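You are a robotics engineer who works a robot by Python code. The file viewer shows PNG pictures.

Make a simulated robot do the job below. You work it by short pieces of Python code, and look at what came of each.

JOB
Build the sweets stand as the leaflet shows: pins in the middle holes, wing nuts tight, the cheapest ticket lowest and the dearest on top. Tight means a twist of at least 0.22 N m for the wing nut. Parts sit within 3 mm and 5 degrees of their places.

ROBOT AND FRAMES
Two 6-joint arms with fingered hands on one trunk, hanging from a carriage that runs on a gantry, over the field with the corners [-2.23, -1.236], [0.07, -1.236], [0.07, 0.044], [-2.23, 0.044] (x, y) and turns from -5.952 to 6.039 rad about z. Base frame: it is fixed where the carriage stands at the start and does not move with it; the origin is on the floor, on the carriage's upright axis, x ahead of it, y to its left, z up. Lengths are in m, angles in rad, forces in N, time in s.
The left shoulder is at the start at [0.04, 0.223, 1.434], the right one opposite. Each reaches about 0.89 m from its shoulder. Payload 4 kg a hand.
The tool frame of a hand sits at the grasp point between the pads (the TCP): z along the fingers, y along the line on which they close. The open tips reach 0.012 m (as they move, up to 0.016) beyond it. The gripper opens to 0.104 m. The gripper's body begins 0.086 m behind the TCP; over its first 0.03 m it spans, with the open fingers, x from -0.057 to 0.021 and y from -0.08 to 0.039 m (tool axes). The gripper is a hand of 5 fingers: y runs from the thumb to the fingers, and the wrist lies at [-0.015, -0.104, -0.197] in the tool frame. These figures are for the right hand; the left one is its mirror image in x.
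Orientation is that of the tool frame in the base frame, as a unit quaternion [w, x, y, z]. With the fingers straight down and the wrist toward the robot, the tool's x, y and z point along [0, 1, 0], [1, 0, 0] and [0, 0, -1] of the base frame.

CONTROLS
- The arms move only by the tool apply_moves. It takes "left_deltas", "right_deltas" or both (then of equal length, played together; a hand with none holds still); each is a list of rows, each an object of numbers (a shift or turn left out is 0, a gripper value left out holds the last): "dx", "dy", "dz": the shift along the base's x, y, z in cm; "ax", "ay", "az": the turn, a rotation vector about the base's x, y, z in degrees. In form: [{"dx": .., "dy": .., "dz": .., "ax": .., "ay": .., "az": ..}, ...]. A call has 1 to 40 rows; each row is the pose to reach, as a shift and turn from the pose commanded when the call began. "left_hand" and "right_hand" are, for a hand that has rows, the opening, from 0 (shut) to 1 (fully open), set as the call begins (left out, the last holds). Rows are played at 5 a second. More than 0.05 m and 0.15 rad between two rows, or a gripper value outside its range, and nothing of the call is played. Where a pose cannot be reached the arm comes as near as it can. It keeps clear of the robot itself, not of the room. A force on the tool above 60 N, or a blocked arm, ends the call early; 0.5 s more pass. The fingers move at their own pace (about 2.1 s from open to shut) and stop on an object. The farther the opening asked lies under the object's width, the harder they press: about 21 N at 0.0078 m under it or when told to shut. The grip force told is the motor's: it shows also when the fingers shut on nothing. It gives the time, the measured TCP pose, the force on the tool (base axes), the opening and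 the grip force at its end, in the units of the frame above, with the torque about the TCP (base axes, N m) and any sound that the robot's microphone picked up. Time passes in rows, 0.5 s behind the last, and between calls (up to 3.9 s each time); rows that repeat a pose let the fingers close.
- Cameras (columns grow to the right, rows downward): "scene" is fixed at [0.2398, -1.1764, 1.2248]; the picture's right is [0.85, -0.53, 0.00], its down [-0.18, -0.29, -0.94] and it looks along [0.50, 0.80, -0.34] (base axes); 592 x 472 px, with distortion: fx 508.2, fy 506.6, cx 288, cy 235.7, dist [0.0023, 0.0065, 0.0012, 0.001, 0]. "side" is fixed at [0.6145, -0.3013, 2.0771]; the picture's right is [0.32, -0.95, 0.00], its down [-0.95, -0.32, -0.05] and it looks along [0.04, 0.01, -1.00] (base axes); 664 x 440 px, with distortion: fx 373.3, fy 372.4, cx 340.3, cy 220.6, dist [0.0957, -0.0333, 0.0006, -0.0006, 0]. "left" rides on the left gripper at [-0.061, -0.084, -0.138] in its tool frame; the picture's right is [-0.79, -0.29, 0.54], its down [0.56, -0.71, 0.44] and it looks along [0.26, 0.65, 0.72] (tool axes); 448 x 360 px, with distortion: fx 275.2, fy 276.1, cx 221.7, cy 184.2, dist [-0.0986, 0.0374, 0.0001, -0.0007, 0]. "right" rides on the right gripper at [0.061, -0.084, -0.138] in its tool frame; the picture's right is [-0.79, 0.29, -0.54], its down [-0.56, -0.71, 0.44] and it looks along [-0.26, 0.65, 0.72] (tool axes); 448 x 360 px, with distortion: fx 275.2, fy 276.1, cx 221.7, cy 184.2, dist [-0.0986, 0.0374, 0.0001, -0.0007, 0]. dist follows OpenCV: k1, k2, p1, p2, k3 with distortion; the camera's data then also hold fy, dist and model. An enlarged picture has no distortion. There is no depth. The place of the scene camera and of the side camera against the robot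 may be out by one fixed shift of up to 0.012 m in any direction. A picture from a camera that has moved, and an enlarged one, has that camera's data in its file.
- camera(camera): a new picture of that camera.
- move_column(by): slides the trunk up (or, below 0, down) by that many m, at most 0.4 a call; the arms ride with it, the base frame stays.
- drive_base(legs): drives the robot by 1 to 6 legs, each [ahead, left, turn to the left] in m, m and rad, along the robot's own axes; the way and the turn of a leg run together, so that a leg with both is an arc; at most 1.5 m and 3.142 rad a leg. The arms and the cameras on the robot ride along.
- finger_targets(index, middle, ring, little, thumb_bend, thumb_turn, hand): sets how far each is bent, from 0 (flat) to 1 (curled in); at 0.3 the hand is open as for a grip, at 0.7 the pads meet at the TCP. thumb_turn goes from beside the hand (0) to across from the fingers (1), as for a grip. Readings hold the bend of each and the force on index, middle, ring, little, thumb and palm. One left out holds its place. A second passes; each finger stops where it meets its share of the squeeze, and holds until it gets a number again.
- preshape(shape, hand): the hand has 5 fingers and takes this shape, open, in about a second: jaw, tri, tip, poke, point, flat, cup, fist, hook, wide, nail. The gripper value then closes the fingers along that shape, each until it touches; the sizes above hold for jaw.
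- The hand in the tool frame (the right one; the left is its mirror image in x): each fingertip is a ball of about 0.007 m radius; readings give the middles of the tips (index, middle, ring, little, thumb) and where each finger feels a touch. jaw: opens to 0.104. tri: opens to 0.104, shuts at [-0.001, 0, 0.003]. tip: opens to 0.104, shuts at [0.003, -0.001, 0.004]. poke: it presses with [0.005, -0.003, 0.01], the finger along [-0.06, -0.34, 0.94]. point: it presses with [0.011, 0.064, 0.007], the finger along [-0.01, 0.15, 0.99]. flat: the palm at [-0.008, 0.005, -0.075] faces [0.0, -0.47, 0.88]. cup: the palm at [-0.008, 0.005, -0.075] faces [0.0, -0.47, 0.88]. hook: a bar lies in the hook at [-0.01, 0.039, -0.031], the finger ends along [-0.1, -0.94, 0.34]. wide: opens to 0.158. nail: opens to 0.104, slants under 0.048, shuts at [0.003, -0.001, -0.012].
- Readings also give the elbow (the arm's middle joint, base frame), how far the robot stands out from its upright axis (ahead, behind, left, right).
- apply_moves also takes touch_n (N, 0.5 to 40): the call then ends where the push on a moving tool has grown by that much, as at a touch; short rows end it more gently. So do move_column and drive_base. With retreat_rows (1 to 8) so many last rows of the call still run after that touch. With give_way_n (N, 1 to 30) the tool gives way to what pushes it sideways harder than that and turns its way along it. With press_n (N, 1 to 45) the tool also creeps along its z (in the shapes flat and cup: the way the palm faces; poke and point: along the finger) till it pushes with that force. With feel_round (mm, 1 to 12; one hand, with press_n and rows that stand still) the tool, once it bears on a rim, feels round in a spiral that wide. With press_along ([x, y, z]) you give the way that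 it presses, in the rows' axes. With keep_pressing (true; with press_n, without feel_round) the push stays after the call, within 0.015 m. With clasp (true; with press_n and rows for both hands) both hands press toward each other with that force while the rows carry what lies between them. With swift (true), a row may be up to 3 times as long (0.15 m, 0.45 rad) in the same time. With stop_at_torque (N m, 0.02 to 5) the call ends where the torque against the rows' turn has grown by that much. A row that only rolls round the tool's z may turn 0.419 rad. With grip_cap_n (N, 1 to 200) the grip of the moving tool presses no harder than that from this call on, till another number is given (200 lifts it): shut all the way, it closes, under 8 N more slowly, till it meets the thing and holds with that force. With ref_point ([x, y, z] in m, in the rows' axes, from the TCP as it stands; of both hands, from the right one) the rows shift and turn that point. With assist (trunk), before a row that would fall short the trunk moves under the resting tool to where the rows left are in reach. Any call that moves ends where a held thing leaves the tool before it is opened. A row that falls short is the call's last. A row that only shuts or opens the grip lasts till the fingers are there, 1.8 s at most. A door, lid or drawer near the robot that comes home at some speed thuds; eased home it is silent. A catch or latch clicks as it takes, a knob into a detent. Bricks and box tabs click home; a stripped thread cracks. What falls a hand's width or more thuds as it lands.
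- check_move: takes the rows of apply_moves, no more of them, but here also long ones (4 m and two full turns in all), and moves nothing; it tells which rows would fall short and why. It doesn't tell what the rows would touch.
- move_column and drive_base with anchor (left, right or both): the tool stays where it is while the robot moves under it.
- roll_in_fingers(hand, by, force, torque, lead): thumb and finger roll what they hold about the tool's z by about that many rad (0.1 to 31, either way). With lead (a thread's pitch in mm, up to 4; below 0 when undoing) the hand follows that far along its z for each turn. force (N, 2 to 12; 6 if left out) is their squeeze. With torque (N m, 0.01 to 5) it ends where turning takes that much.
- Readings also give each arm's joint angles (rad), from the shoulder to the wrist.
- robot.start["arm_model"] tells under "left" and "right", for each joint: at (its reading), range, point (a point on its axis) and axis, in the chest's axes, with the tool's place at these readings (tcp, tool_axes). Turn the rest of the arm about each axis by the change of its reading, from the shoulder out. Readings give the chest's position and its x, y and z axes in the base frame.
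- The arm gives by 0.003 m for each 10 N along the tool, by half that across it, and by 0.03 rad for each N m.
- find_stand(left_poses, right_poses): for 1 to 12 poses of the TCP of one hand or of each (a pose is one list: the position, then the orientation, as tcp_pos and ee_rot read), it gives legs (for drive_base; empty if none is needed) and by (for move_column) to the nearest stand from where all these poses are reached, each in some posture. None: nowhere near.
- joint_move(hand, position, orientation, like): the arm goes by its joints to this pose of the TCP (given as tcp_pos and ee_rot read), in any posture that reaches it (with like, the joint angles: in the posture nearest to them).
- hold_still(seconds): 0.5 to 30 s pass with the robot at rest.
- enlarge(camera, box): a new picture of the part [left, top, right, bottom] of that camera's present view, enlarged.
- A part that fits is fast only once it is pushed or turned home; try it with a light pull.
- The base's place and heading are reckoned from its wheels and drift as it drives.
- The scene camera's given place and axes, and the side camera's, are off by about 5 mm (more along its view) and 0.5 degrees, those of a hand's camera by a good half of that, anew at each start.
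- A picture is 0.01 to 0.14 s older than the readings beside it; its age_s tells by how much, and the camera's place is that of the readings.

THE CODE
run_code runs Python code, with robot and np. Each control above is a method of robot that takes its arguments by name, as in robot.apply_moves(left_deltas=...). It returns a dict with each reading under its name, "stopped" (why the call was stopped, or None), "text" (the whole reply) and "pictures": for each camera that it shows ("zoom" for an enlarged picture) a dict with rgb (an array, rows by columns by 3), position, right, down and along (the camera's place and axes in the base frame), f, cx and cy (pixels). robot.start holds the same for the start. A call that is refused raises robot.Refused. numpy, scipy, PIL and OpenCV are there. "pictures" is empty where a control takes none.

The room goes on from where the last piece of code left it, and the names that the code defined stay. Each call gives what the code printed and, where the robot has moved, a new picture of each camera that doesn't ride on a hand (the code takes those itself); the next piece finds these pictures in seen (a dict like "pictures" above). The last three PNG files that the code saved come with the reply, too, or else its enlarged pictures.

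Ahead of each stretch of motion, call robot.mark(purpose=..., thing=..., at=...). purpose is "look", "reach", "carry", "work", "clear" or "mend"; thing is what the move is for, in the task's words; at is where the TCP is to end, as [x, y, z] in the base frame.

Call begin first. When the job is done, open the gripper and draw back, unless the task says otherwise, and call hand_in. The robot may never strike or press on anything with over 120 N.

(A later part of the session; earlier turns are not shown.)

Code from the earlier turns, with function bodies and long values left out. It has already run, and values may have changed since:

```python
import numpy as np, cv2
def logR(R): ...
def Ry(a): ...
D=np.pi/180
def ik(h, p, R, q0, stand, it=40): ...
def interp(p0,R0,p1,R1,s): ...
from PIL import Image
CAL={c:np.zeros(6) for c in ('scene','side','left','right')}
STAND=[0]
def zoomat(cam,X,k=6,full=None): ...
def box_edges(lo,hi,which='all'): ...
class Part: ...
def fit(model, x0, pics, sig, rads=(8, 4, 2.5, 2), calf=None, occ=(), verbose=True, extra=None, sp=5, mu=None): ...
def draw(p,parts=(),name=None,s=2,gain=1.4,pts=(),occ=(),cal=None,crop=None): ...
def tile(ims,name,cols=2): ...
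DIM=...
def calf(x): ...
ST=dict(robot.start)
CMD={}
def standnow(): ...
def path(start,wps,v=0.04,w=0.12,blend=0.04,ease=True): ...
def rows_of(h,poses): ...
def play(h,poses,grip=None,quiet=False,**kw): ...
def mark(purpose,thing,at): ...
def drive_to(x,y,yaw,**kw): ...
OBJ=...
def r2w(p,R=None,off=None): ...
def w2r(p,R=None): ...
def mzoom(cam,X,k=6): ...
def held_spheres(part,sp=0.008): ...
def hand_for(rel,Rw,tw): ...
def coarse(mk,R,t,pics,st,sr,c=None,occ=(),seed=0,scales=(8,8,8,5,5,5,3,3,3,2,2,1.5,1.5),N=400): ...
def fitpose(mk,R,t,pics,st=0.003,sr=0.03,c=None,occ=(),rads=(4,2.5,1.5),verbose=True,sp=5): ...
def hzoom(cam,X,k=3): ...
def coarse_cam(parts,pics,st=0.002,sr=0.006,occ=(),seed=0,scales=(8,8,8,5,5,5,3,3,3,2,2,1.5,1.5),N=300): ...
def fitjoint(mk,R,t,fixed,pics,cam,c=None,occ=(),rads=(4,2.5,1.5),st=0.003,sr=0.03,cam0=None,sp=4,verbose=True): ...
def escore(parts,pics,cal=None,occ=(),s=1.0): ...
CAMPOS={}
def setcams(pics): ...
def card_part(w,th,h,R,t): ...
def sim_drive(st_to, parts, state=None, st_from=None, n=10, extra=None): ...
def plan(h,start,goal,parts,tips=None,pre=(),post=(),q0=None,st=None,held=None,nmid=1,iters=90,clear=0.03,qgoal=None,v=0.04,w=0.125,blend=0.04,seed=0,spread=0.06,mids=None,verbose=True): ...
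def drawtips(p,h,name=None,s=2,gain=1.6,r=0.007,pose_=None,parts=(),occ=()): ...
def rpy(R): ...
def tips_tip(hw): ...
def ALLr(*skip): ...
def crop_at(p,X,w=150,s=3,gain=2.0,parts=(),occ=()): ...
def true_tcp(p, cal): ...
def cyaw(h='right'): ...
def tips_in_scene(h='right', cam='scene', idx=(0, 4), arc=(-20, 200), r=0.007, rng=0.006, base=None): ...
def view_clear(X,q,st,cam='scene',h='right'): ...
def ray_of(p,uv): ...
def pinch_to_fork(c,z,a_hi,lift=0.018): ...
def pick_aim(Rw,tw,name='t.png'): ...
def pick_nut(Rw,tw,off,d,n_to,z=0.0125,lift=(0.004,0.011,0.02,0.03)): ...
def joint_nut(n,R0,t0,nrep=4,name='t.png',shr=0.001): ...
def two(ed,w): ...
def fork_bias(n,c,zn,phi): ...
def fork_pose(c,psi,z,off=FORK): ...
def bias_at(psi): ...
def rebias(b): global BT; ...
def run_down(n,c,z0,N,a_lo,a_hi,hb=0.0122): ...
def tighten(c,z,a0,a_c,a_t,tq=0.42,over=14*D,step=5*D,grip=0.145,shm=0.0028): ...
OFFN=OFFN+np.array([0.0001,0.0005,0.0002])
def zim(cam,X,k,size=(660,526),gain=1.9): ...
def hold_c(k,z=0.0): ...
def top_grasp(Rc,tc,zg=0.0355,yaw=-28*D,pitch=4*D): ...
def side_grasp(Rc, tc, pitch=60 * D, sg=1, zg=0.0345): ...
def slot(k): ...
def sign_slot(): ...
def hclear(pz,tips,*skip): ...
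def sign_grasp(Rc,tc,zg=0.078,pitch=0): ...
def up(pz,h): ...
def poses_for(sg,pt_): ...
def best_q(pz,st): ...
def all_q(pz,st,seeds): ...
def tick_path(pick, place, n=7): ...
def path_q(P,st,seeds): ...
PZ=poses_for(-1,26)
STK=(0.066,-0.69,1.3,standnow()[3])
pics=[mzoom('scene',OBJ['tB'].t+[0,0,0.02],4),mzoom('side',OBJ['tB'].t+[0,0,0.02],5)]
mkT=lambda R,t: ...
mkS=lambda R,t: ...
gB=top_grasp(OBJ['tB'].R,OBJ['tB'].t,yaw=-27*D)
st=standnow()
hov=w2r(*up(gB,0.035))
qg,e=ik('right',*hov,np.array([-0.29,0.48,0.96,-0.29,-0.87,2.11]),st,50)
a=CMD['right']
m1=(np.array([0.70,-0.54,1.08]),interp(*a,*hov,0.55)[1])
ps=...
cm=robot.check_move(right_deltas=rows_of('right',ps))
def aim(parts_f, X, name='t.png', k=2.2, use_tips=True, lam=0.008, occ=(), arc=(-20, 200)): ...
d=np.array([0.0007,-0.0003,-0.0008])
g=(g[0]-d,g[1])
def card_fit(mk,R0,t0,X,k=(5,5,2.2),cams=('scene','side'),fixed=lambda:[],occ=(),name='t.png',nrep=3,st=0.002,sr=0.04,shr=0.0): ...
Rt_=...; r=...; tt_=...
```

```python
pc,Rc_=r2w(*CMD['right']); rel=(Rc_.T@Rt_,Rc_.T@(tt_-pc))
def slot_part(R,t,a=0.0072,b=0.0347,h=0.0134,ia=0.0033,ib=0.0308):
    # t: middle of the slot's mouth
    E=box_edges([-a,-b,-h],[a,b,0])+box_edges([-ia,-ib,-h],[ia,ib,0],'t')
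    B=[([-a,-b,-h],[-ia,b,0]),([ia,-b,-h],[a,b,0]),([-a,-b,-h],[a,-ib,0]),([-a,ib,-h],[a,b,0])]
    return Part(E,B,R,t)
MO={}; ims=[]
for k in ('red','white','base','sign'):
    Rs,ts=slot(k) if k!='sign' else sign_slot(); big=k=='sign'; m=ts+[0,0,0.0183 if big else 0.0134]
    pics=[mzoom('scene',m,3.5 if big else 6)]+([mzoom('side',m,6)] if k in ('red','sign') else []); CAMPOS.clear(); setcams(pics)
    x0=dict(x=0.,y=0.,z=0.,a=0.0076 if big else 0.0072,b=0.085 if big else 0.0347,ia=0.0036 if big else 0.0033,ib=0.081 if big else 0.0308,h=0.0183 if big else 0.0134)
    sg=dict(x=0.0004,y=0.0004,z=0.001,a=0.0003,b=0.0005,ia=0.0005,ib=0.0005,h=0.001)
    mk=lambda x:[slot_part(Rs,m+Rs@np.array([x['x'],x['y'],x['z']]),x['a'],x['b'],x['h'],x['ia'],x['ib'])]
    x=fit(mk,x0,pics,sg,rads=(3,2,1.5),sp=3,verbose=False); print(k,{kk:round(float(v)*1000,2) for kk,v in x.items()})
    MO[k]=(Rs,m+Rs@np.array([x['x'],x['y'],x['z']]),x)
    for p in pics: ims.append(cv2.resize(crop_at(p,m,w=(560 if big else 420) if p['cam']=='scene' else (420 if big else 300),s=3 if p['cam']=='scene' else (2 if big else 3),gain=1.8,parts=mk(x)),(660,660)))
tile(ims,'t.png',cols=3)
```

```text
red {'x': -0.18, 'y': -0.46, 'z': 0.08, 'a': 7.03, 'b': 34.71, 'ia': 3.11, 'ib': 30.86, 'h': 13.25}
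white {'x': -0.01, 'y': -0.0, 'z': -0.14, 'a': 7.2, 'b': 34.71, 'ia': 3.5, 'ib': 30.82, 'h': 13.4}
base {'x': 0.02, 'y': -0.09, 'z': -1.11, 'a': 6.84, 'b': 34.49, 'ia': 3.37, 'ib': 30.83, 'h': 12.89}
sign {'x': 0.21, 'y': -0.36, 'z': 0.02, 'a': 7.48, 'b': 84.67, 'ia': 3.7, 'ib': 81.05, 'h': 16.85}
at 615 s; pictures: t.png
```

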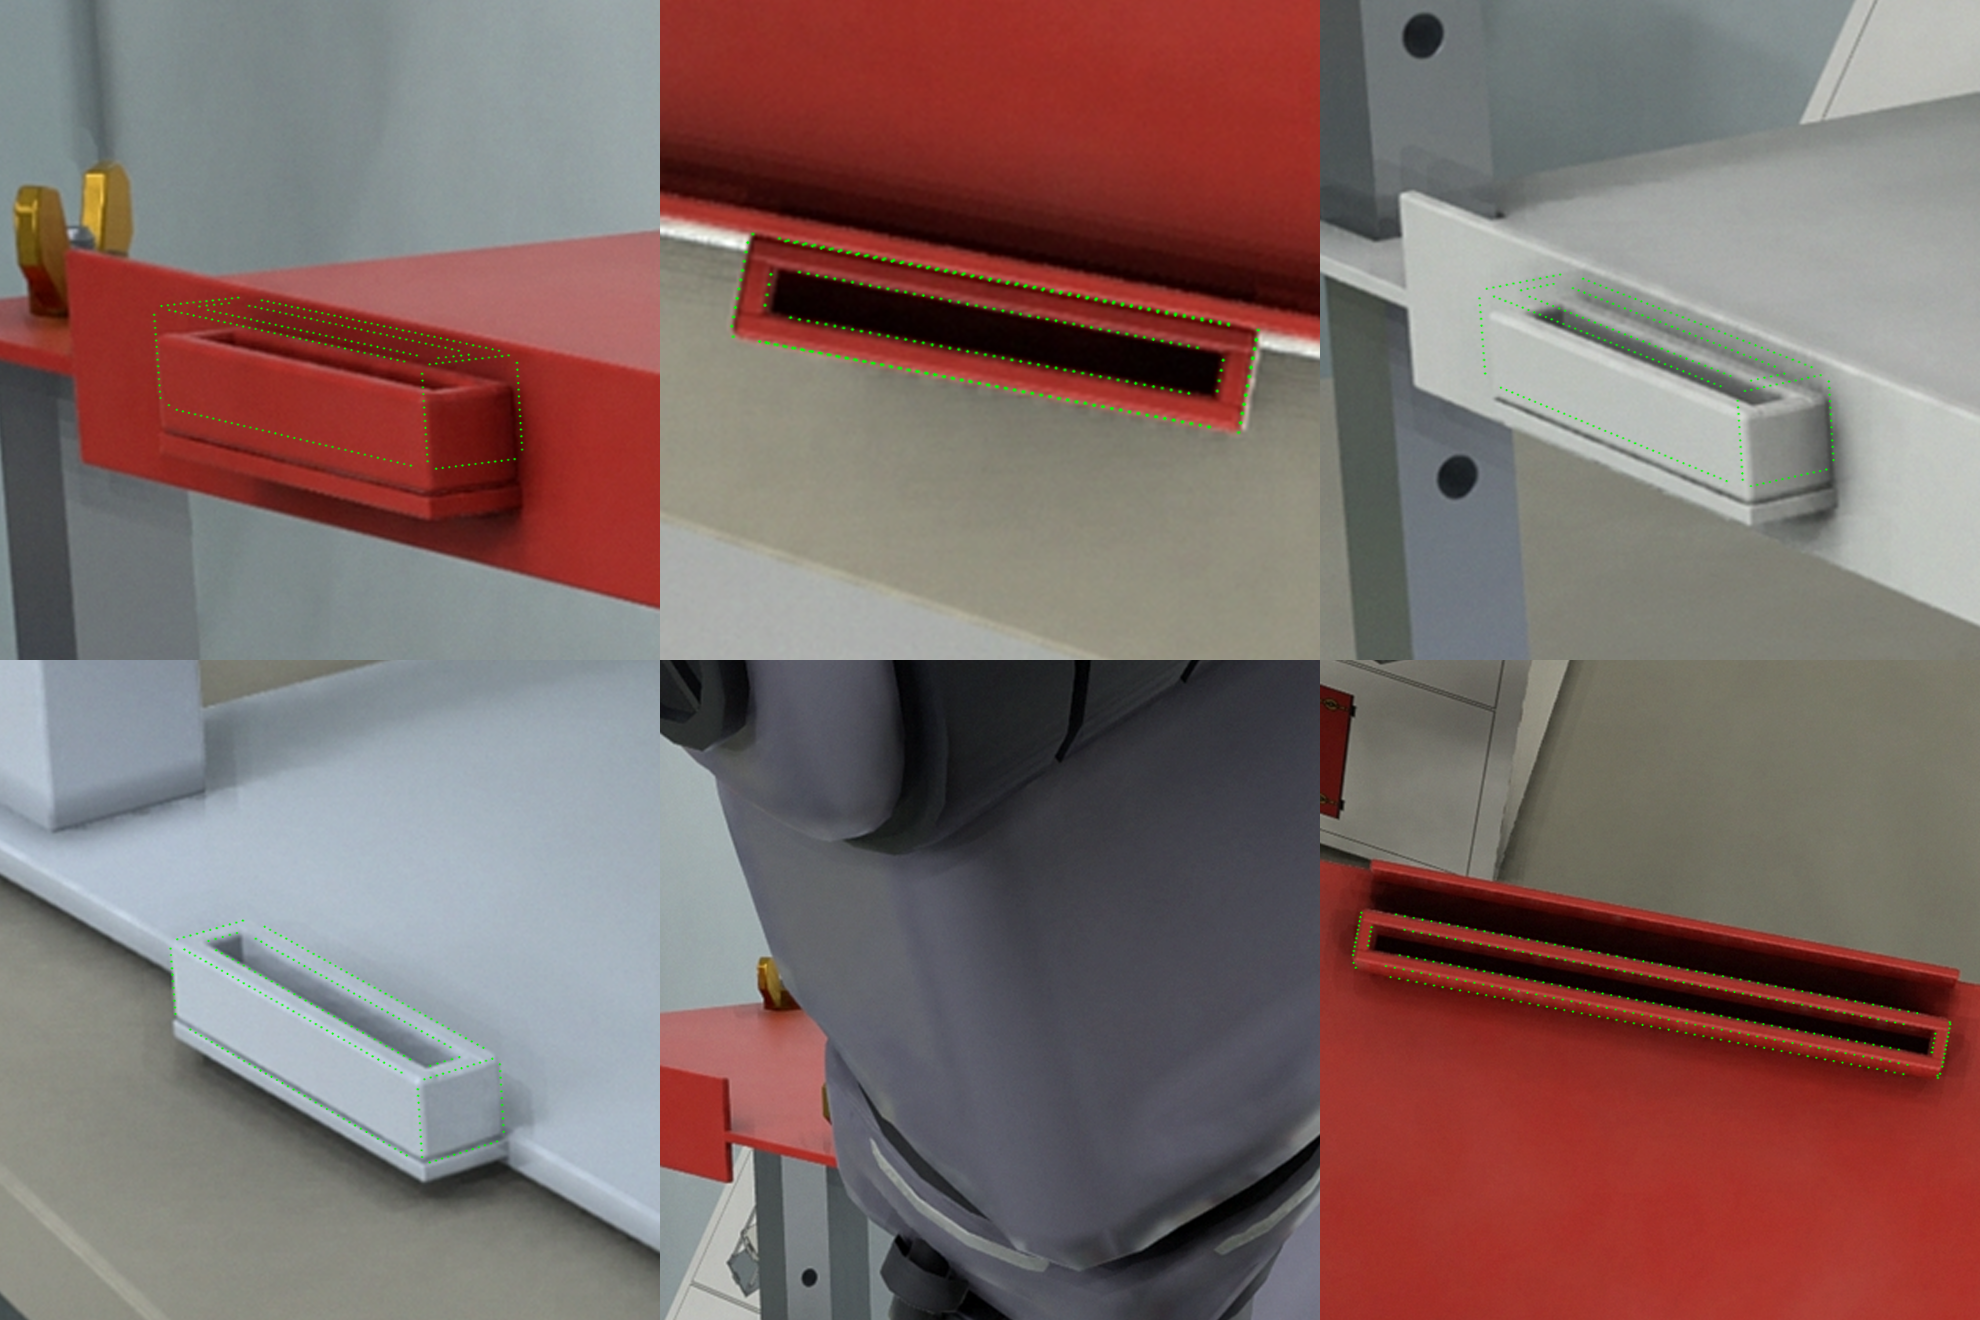

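```python
ims=[]
for k,z0 in (('red',-0.0042),('white',-0.0042),('base',-0.0013)):
    Rs,ts=slot(k); m=ts+[0,0,0.0134]
    pics=[mzoom('scene',m,6)]+([mzoom('side',m,6)] if k=='red' else []); CAMPOS.clear(); setcams(pics); best=None
    for dz in (-0.0007,0,0.0007):
      for a0 in (0.0062,0.0068):
        x0=dict(x=-0.0002,y=-0.0002,z=z0+dz,a=a0,b=0.0342,ia=0.0031,ib=0.0308,h=0.0122)
        sg=dict(x=0.0005,y=0.0004,z=0.001,a=0.0005,b=0.0005,ia=0.0003,ib=0.0003,h=0.001)
        mk=lambda x:[slot_part(Rs,m+Rs@np.array([x['x'],x['y'],x['z']]),x['a'],x['b'],x['h'],x['ia'],x['ib'])]
        x=fit(mk,x0,pics,sg,rads=(3,2,1.5),sp=3,verbose=False); sc=escore(mk(x),pics)
        if best is None or sc>best[0]: best=(sc,x)
    x=best[1]; print(k,round(best[0]),{kk:round(float(v)*1000,2) for kk,v in x.items()})
    MO[k]=(Rs,m+Rs@np.array([x['x'],x['y'],x['z']]),x)
    for p in pics: ims.append(cv2.resize(crop_at(p,m,w=400 if p['cam']=='scene' else 400,s=4,gain=1.8,parts=mk(x)),(900,900))[150:750])
tile(ims,'t.png',cols=2)
```

```text
red 472 {'x': -0.16, 'y': -0.34, 'z': -3.92, 'a': 7.03, 'b': 34.79, 'ia': 3.13, 'ib': 30.91, 'h': 12.98}
white 185 {'x': 0.41, 'y': -0.44, 'z': -4.36, 'a': 6.57, 'b': 34.46, 'ia': 3.5, 'ib': 30.82, 'h': 12.17}
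base 169 {'x': 0.14, 'y': -0.41, 'z': -1.7, 'a': 7.19, 'b': 34.41, 'ia': 2.79, 'ib': 30.8, 'h': 11.12}
at 615 s; pictures: t.png
```

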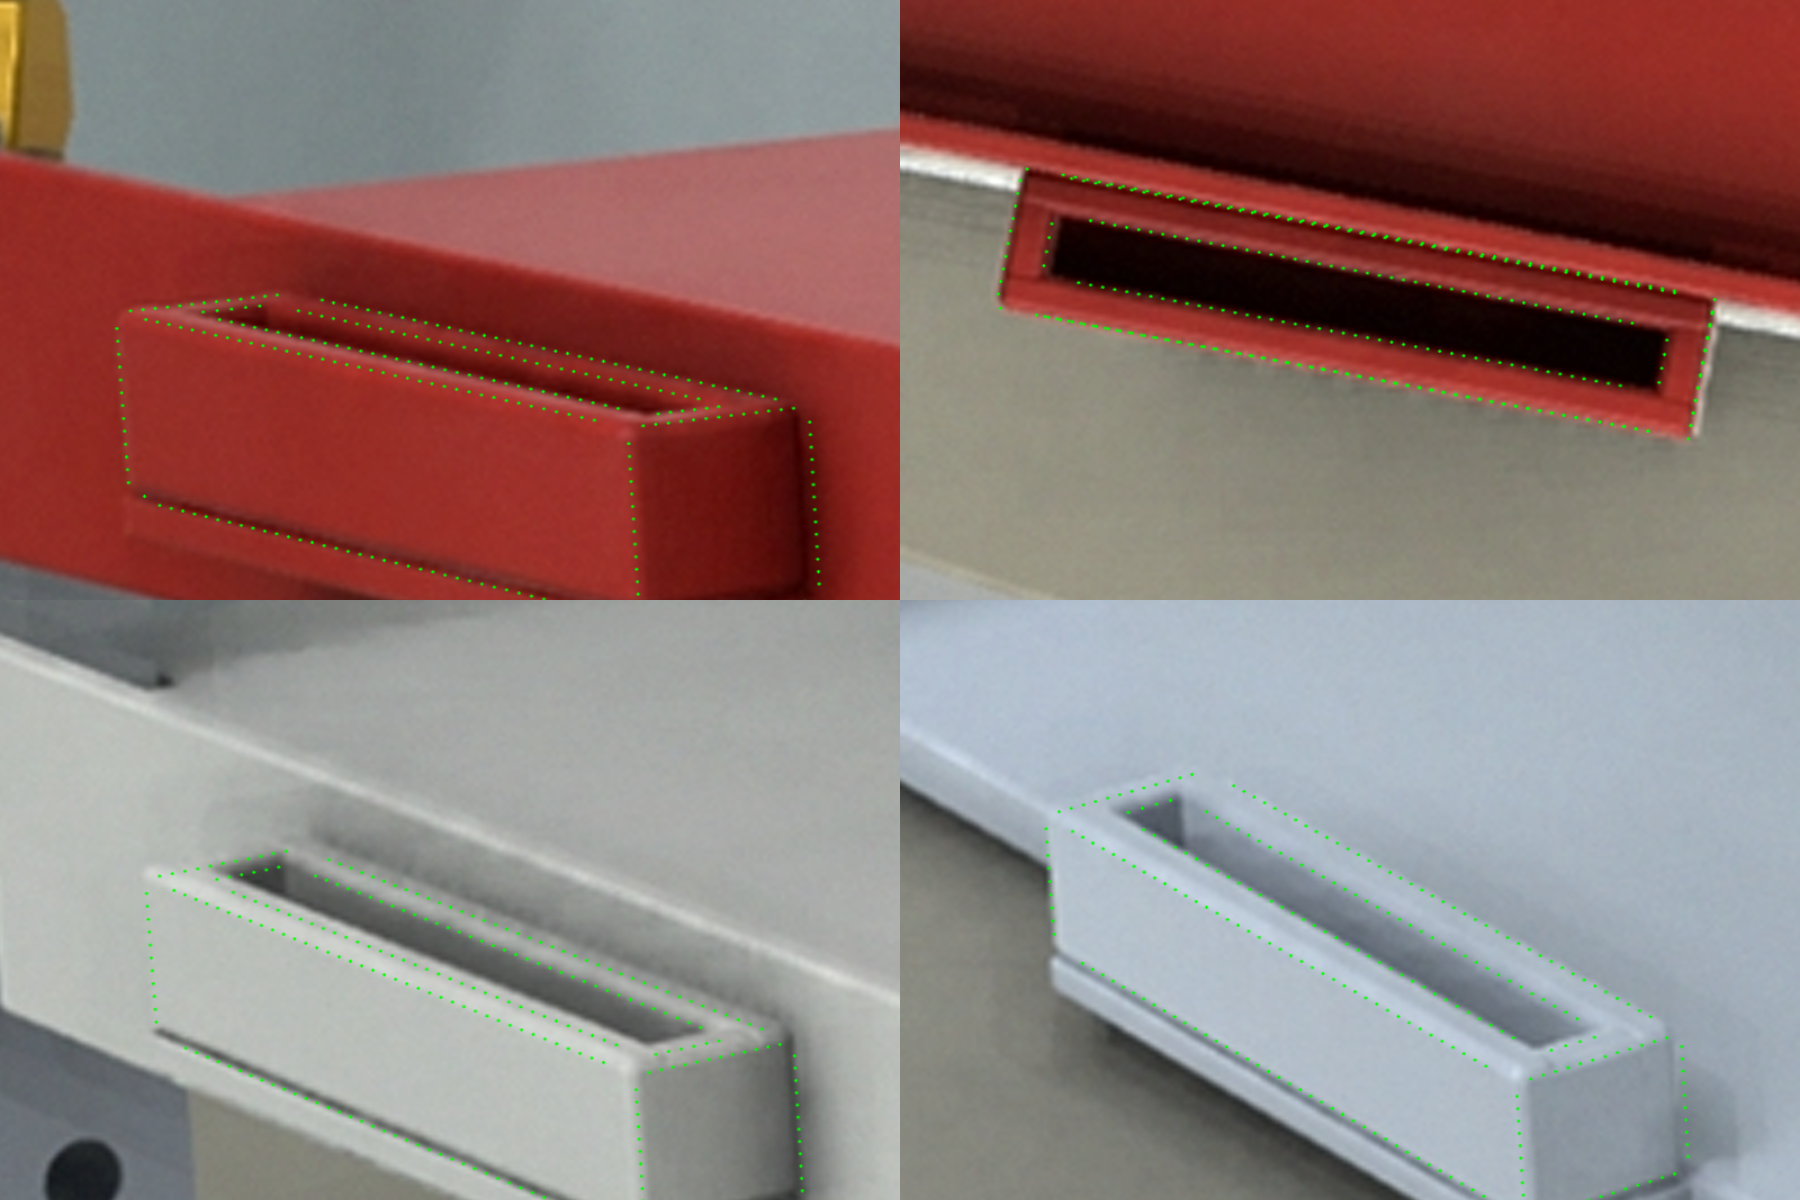

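```python
def mouth(k): return MO[k][0],MO[k][1]
def mkH(k): return slot_part(MO[k][0],MO[k][1],0.0065,0.0346,0.013,0.0032,0.0309) if k!='sign' else slot_part(MO[k][0],MO[k][1],0.0075,0.0847,0.0175,0.0037,0.081)
for k,z in (('white',-0.0039),('base',-0.0012)):
    Rs,ts=slot(k); MO[k]=(Rs,ts+Rs@np.array([-0.0001,-0.0003,0.0134+z]),None)
def card_at(k,h,dx=0.,dy=0.):
    Rs,m=mouth(k); return hand_for(rel,Rs,m+Rs@np.array([dx,dy,h])-OFFN)
OFFN=np.zeros(3)
goal=card_at('red',0.006); qg,e=ik('right',*goal,np.array([0.54,0.06,1.11,-0.66,-1.65,1.58]),st,50)
a=CMD['right']; held=held_spheres(mkT(*rel))
m1=(np.array([0.62,-0.50,1.10]),interp(*a,*goal,0.5)[1])
ps,qe=plan('right',a,goal,ALLr('tB'),held=held,qgoal=qg,mids=[m1],pre=[(a[0]+[-0.008,0,0.04],a[1])],post=[(goal[0]+[-0.006,-0.003,0.022],goal[1])],iters=80,v=0.04,w=0.14,spread=0.04)
cm=robot.check_move(right_deltas=rows_of('right',ps)); print(cm['text'][:100])
def slot_look(k,mk,h,cams=('scene','side'),kk=(6,6,3),**kw):
    pc,Rc_=r2w(*CMD['right']); R0=Rc_@rel[0]; t0=pc+Rc_@rel[1]+OFFN; Rs,m=mouth(k)
    R2,t2=card_fit(mk,R0,t0,m+[0,0,0.012],k=kk,cams=cams,fixed=lambda:[mkH(k)],st=0.0015,sr=0.02,**kw)
    print('off slot mm',((t2-m)@Rs*1000).round(2),'rpy',rpy(Rs.T@R2)); return R2,t2
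if 'every row' in cm['text']:
    r=play('right',ps); R2,t2=slot_look('red',mkT,0.006)
```

```text
plan cost 0.95 rows 18 qual 0.046 dq 0.20 tight 17 (0.002144989158115615, 'red', 'held') min 0.0021 q [ 0.59  0.05  1.08 -0.68 -1.68  1.58] mid [array([ 0.539, -0.502,  1.119])]
every row is in reach
right fingertips at the last pose, as now bent (base frame): [[0.626, -0.252, 
t=619.0 right p [ 0.6184 -0.2557  1.1231] err mm [ 0.1  1.1 -0.2] deg [0.22 0.07 0.19] F [-0.2, 0.1, -0.4] T [0.02, 0.02, 0.02] w 0.0009 g 8.5 ff [7.7, 0.0, 0.0, 0.0, 7.7, 0.0] q [ 0.58  0.05  1.09 -0.67 -1.68  1.58] chest z 1.5398 stopped None
    {'right_touch': [[0.0041, 0.0011, 0.0039], None, None, None, [0.0024, -0.0039, 0.0033]], "right joints allow a turn about the tool's z of": [0.873, -3.491]}
544 [ 0.6218 -0.2588  1.084 ] [ 0.61  1.02 -1.85] [0.37 0.77 5.52] hand [0.7 2.4 0.8]
544 [ 0.6218 -0.2588  1.084 ] [ 0.61  1.04 -1.85] [0.36 0.78 5.52] hand [0.7 2.4 0.6]
544 [ 0.6218 -0.2587  1.0841] [ 0.61  1.04 -1.85] [0.38 0.79 5.52] hand [0.6 2.5 0.9]
off slot mm [0.74 0.94 4.15] rpy [ 0.37  0.77 -2.03]
at 619 s; pictures: scene, side, t.png
```

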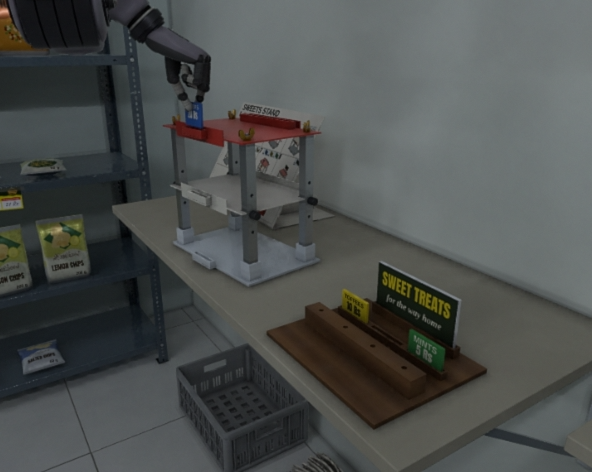

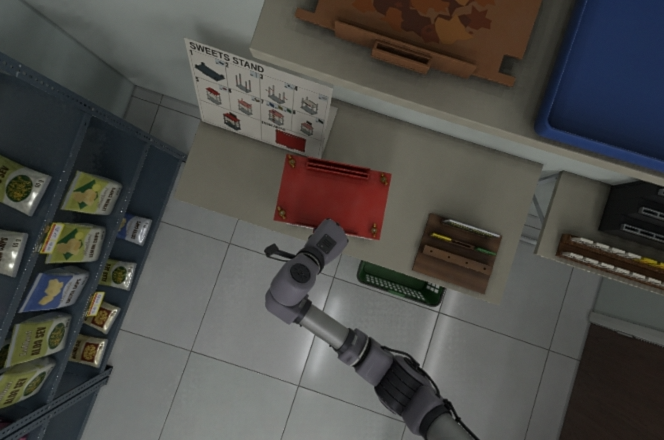

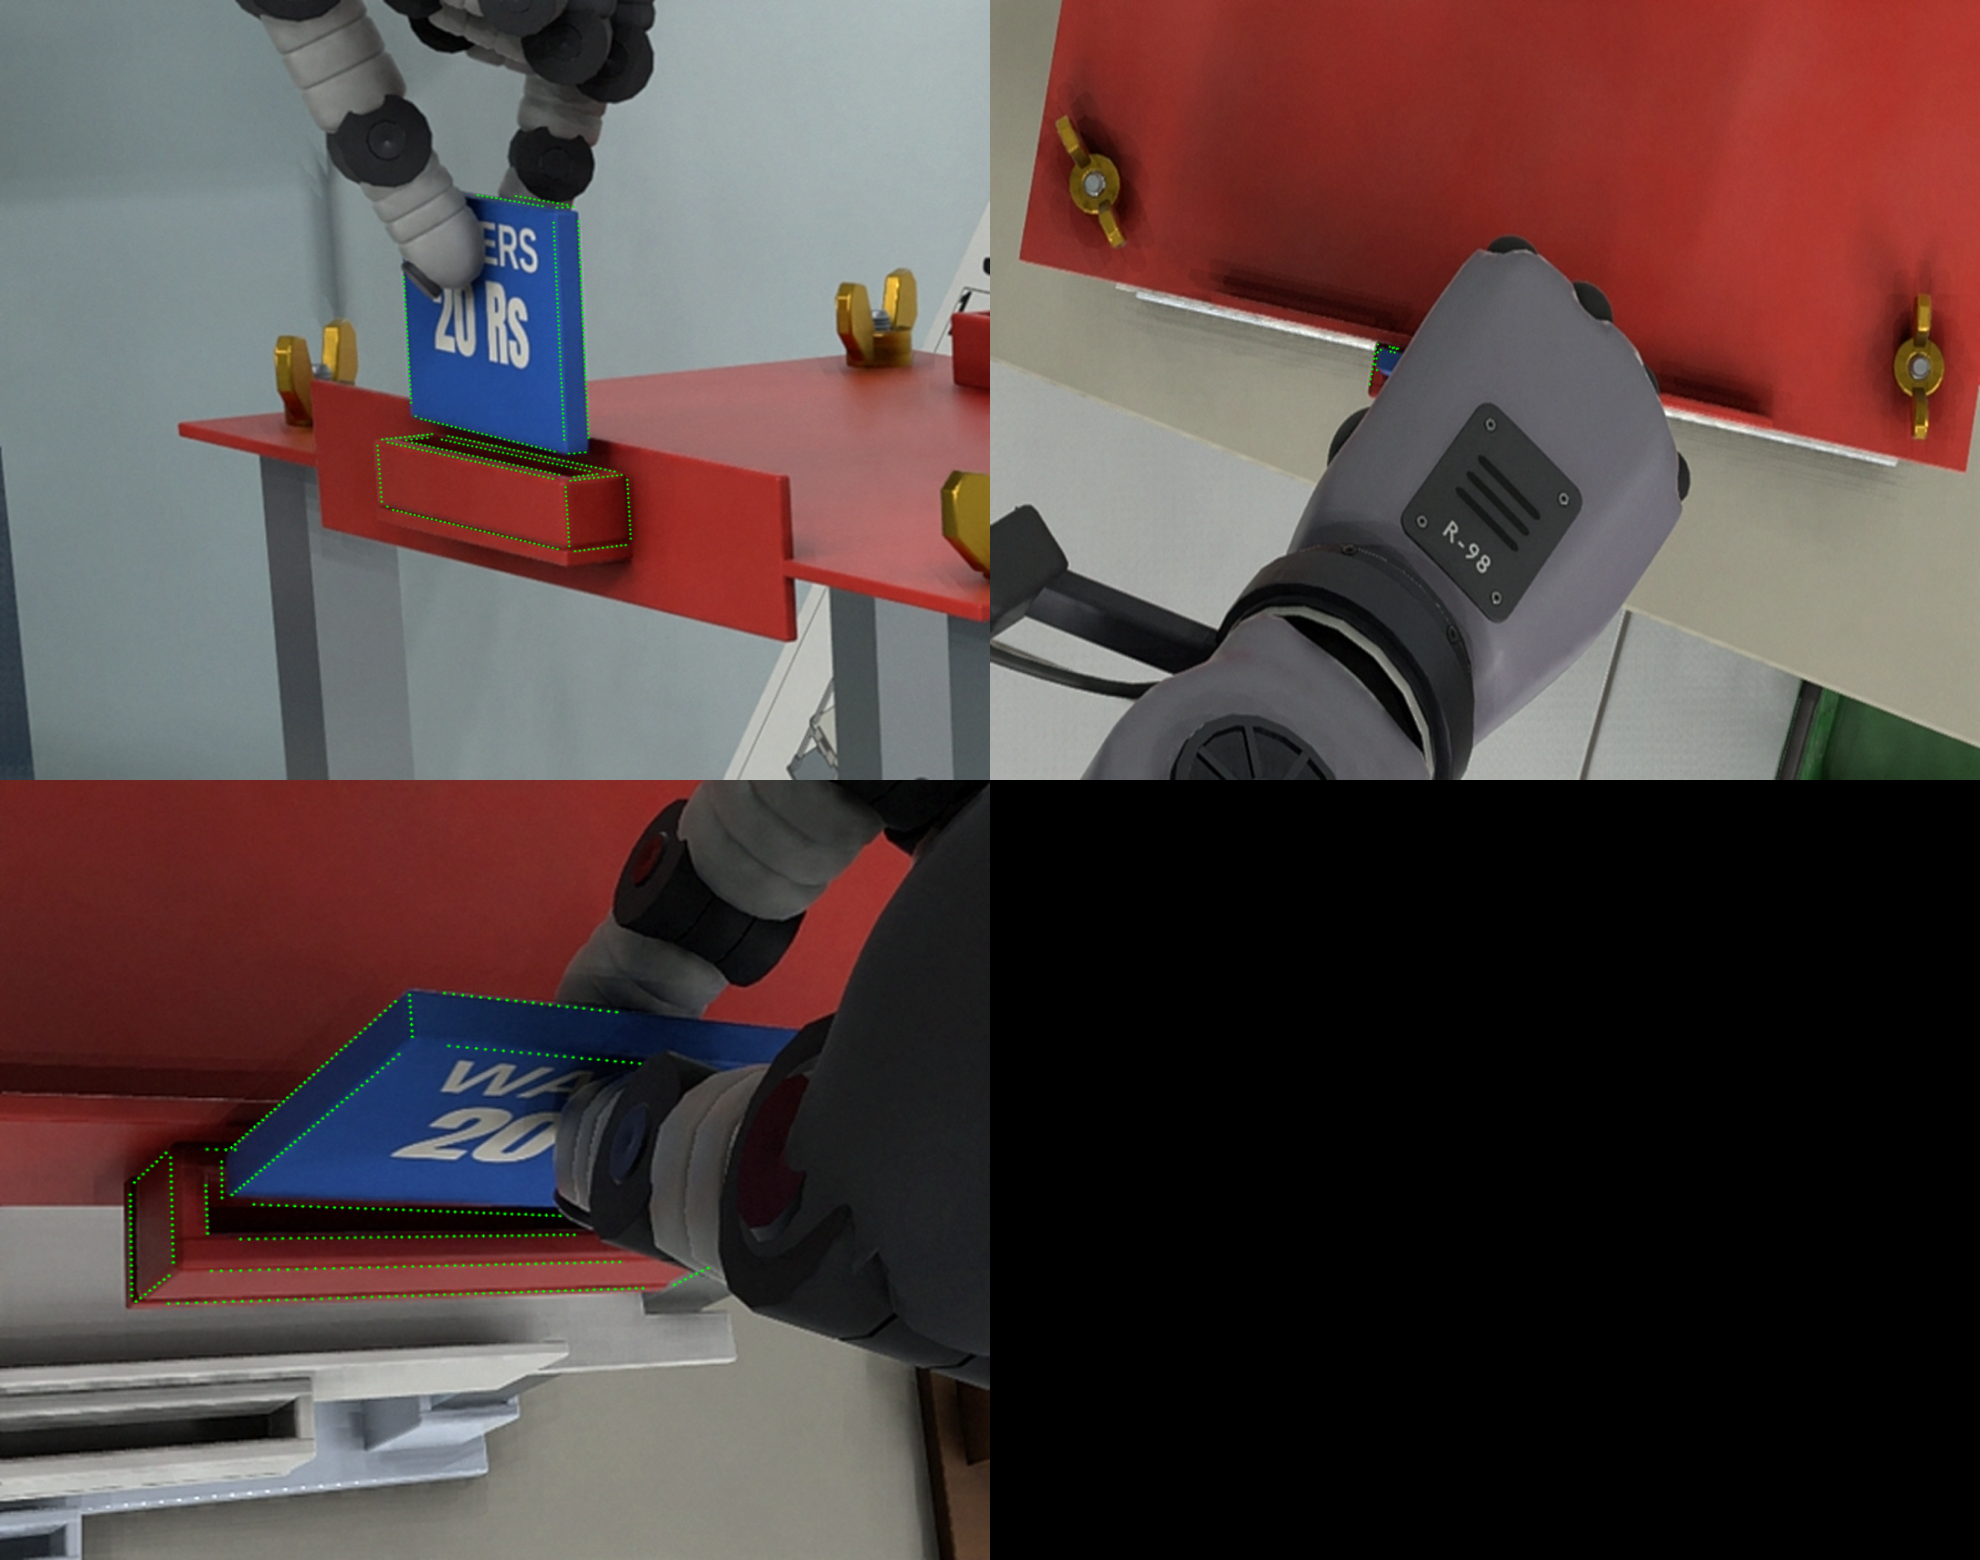

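```python
import inspect
pc,Rc_=r2w(*CMD['right']); rel=(Rc_.T@R2,Rc_.T@(t2-pc)); OFFN=np.zeros(3)
g=card_at('red',0.0018)
mark('carry','blue ticket WAFERS 20',card_at('red',-0.012)[0])
ps=[w2r(*interp(pc,Rc_,*g,a)) for a in (0.5,1.0)]
r=play('right',ps,touch_n=4)
R2,t2=slot_look('red',mkT,0.002)
```

```text
t=619.8 right p [ 0.616  -0.2518  1.1224] err mm [1.7 0.7 1.4] deg [-0.13  0.08  0.06] F [0.1, 0.1, -0.4] T [-0.02, 0.0, -0.02] w 0.0009 g 7.5 ff [7.7, 0.1, 0.0, 0.0, 7.7, 0.0] q [ 0.58  0.04  1.08 -0.7  -1.65  1.57] chest z 1.5398 stopped None
    {'right_touch': [[0.0045, 0.0012, 0.0041], None, None, None, [0.0022, -0.0035, 0.003]], "right joints allow a turn about the tool's z of": [0.873, -3.316]}
539 [ 0.6207 -0.255   1.0829] [ 2.48 -0.4   1.16] [-0.77 -1.9   7.46] hand [2.2 2.  0.4]
542 [ 0.6207 -0.2545  1.0828] [2.46 0.08 1.1 ] [-0.73 -1.72  7.56] hand [2.3 2.5 0.3]
542 [ 0.6207 -0.2545  1.0828] [2.45 0.1  1.12] [-0.69 -1.65  7.57] hand [2.  2.8 1. ]
off slot mm [0.24 5.25 2.9 ] rpy [-0.73 -1.72  0.01]
at 620 s; pictures: scene, side, t.png
```

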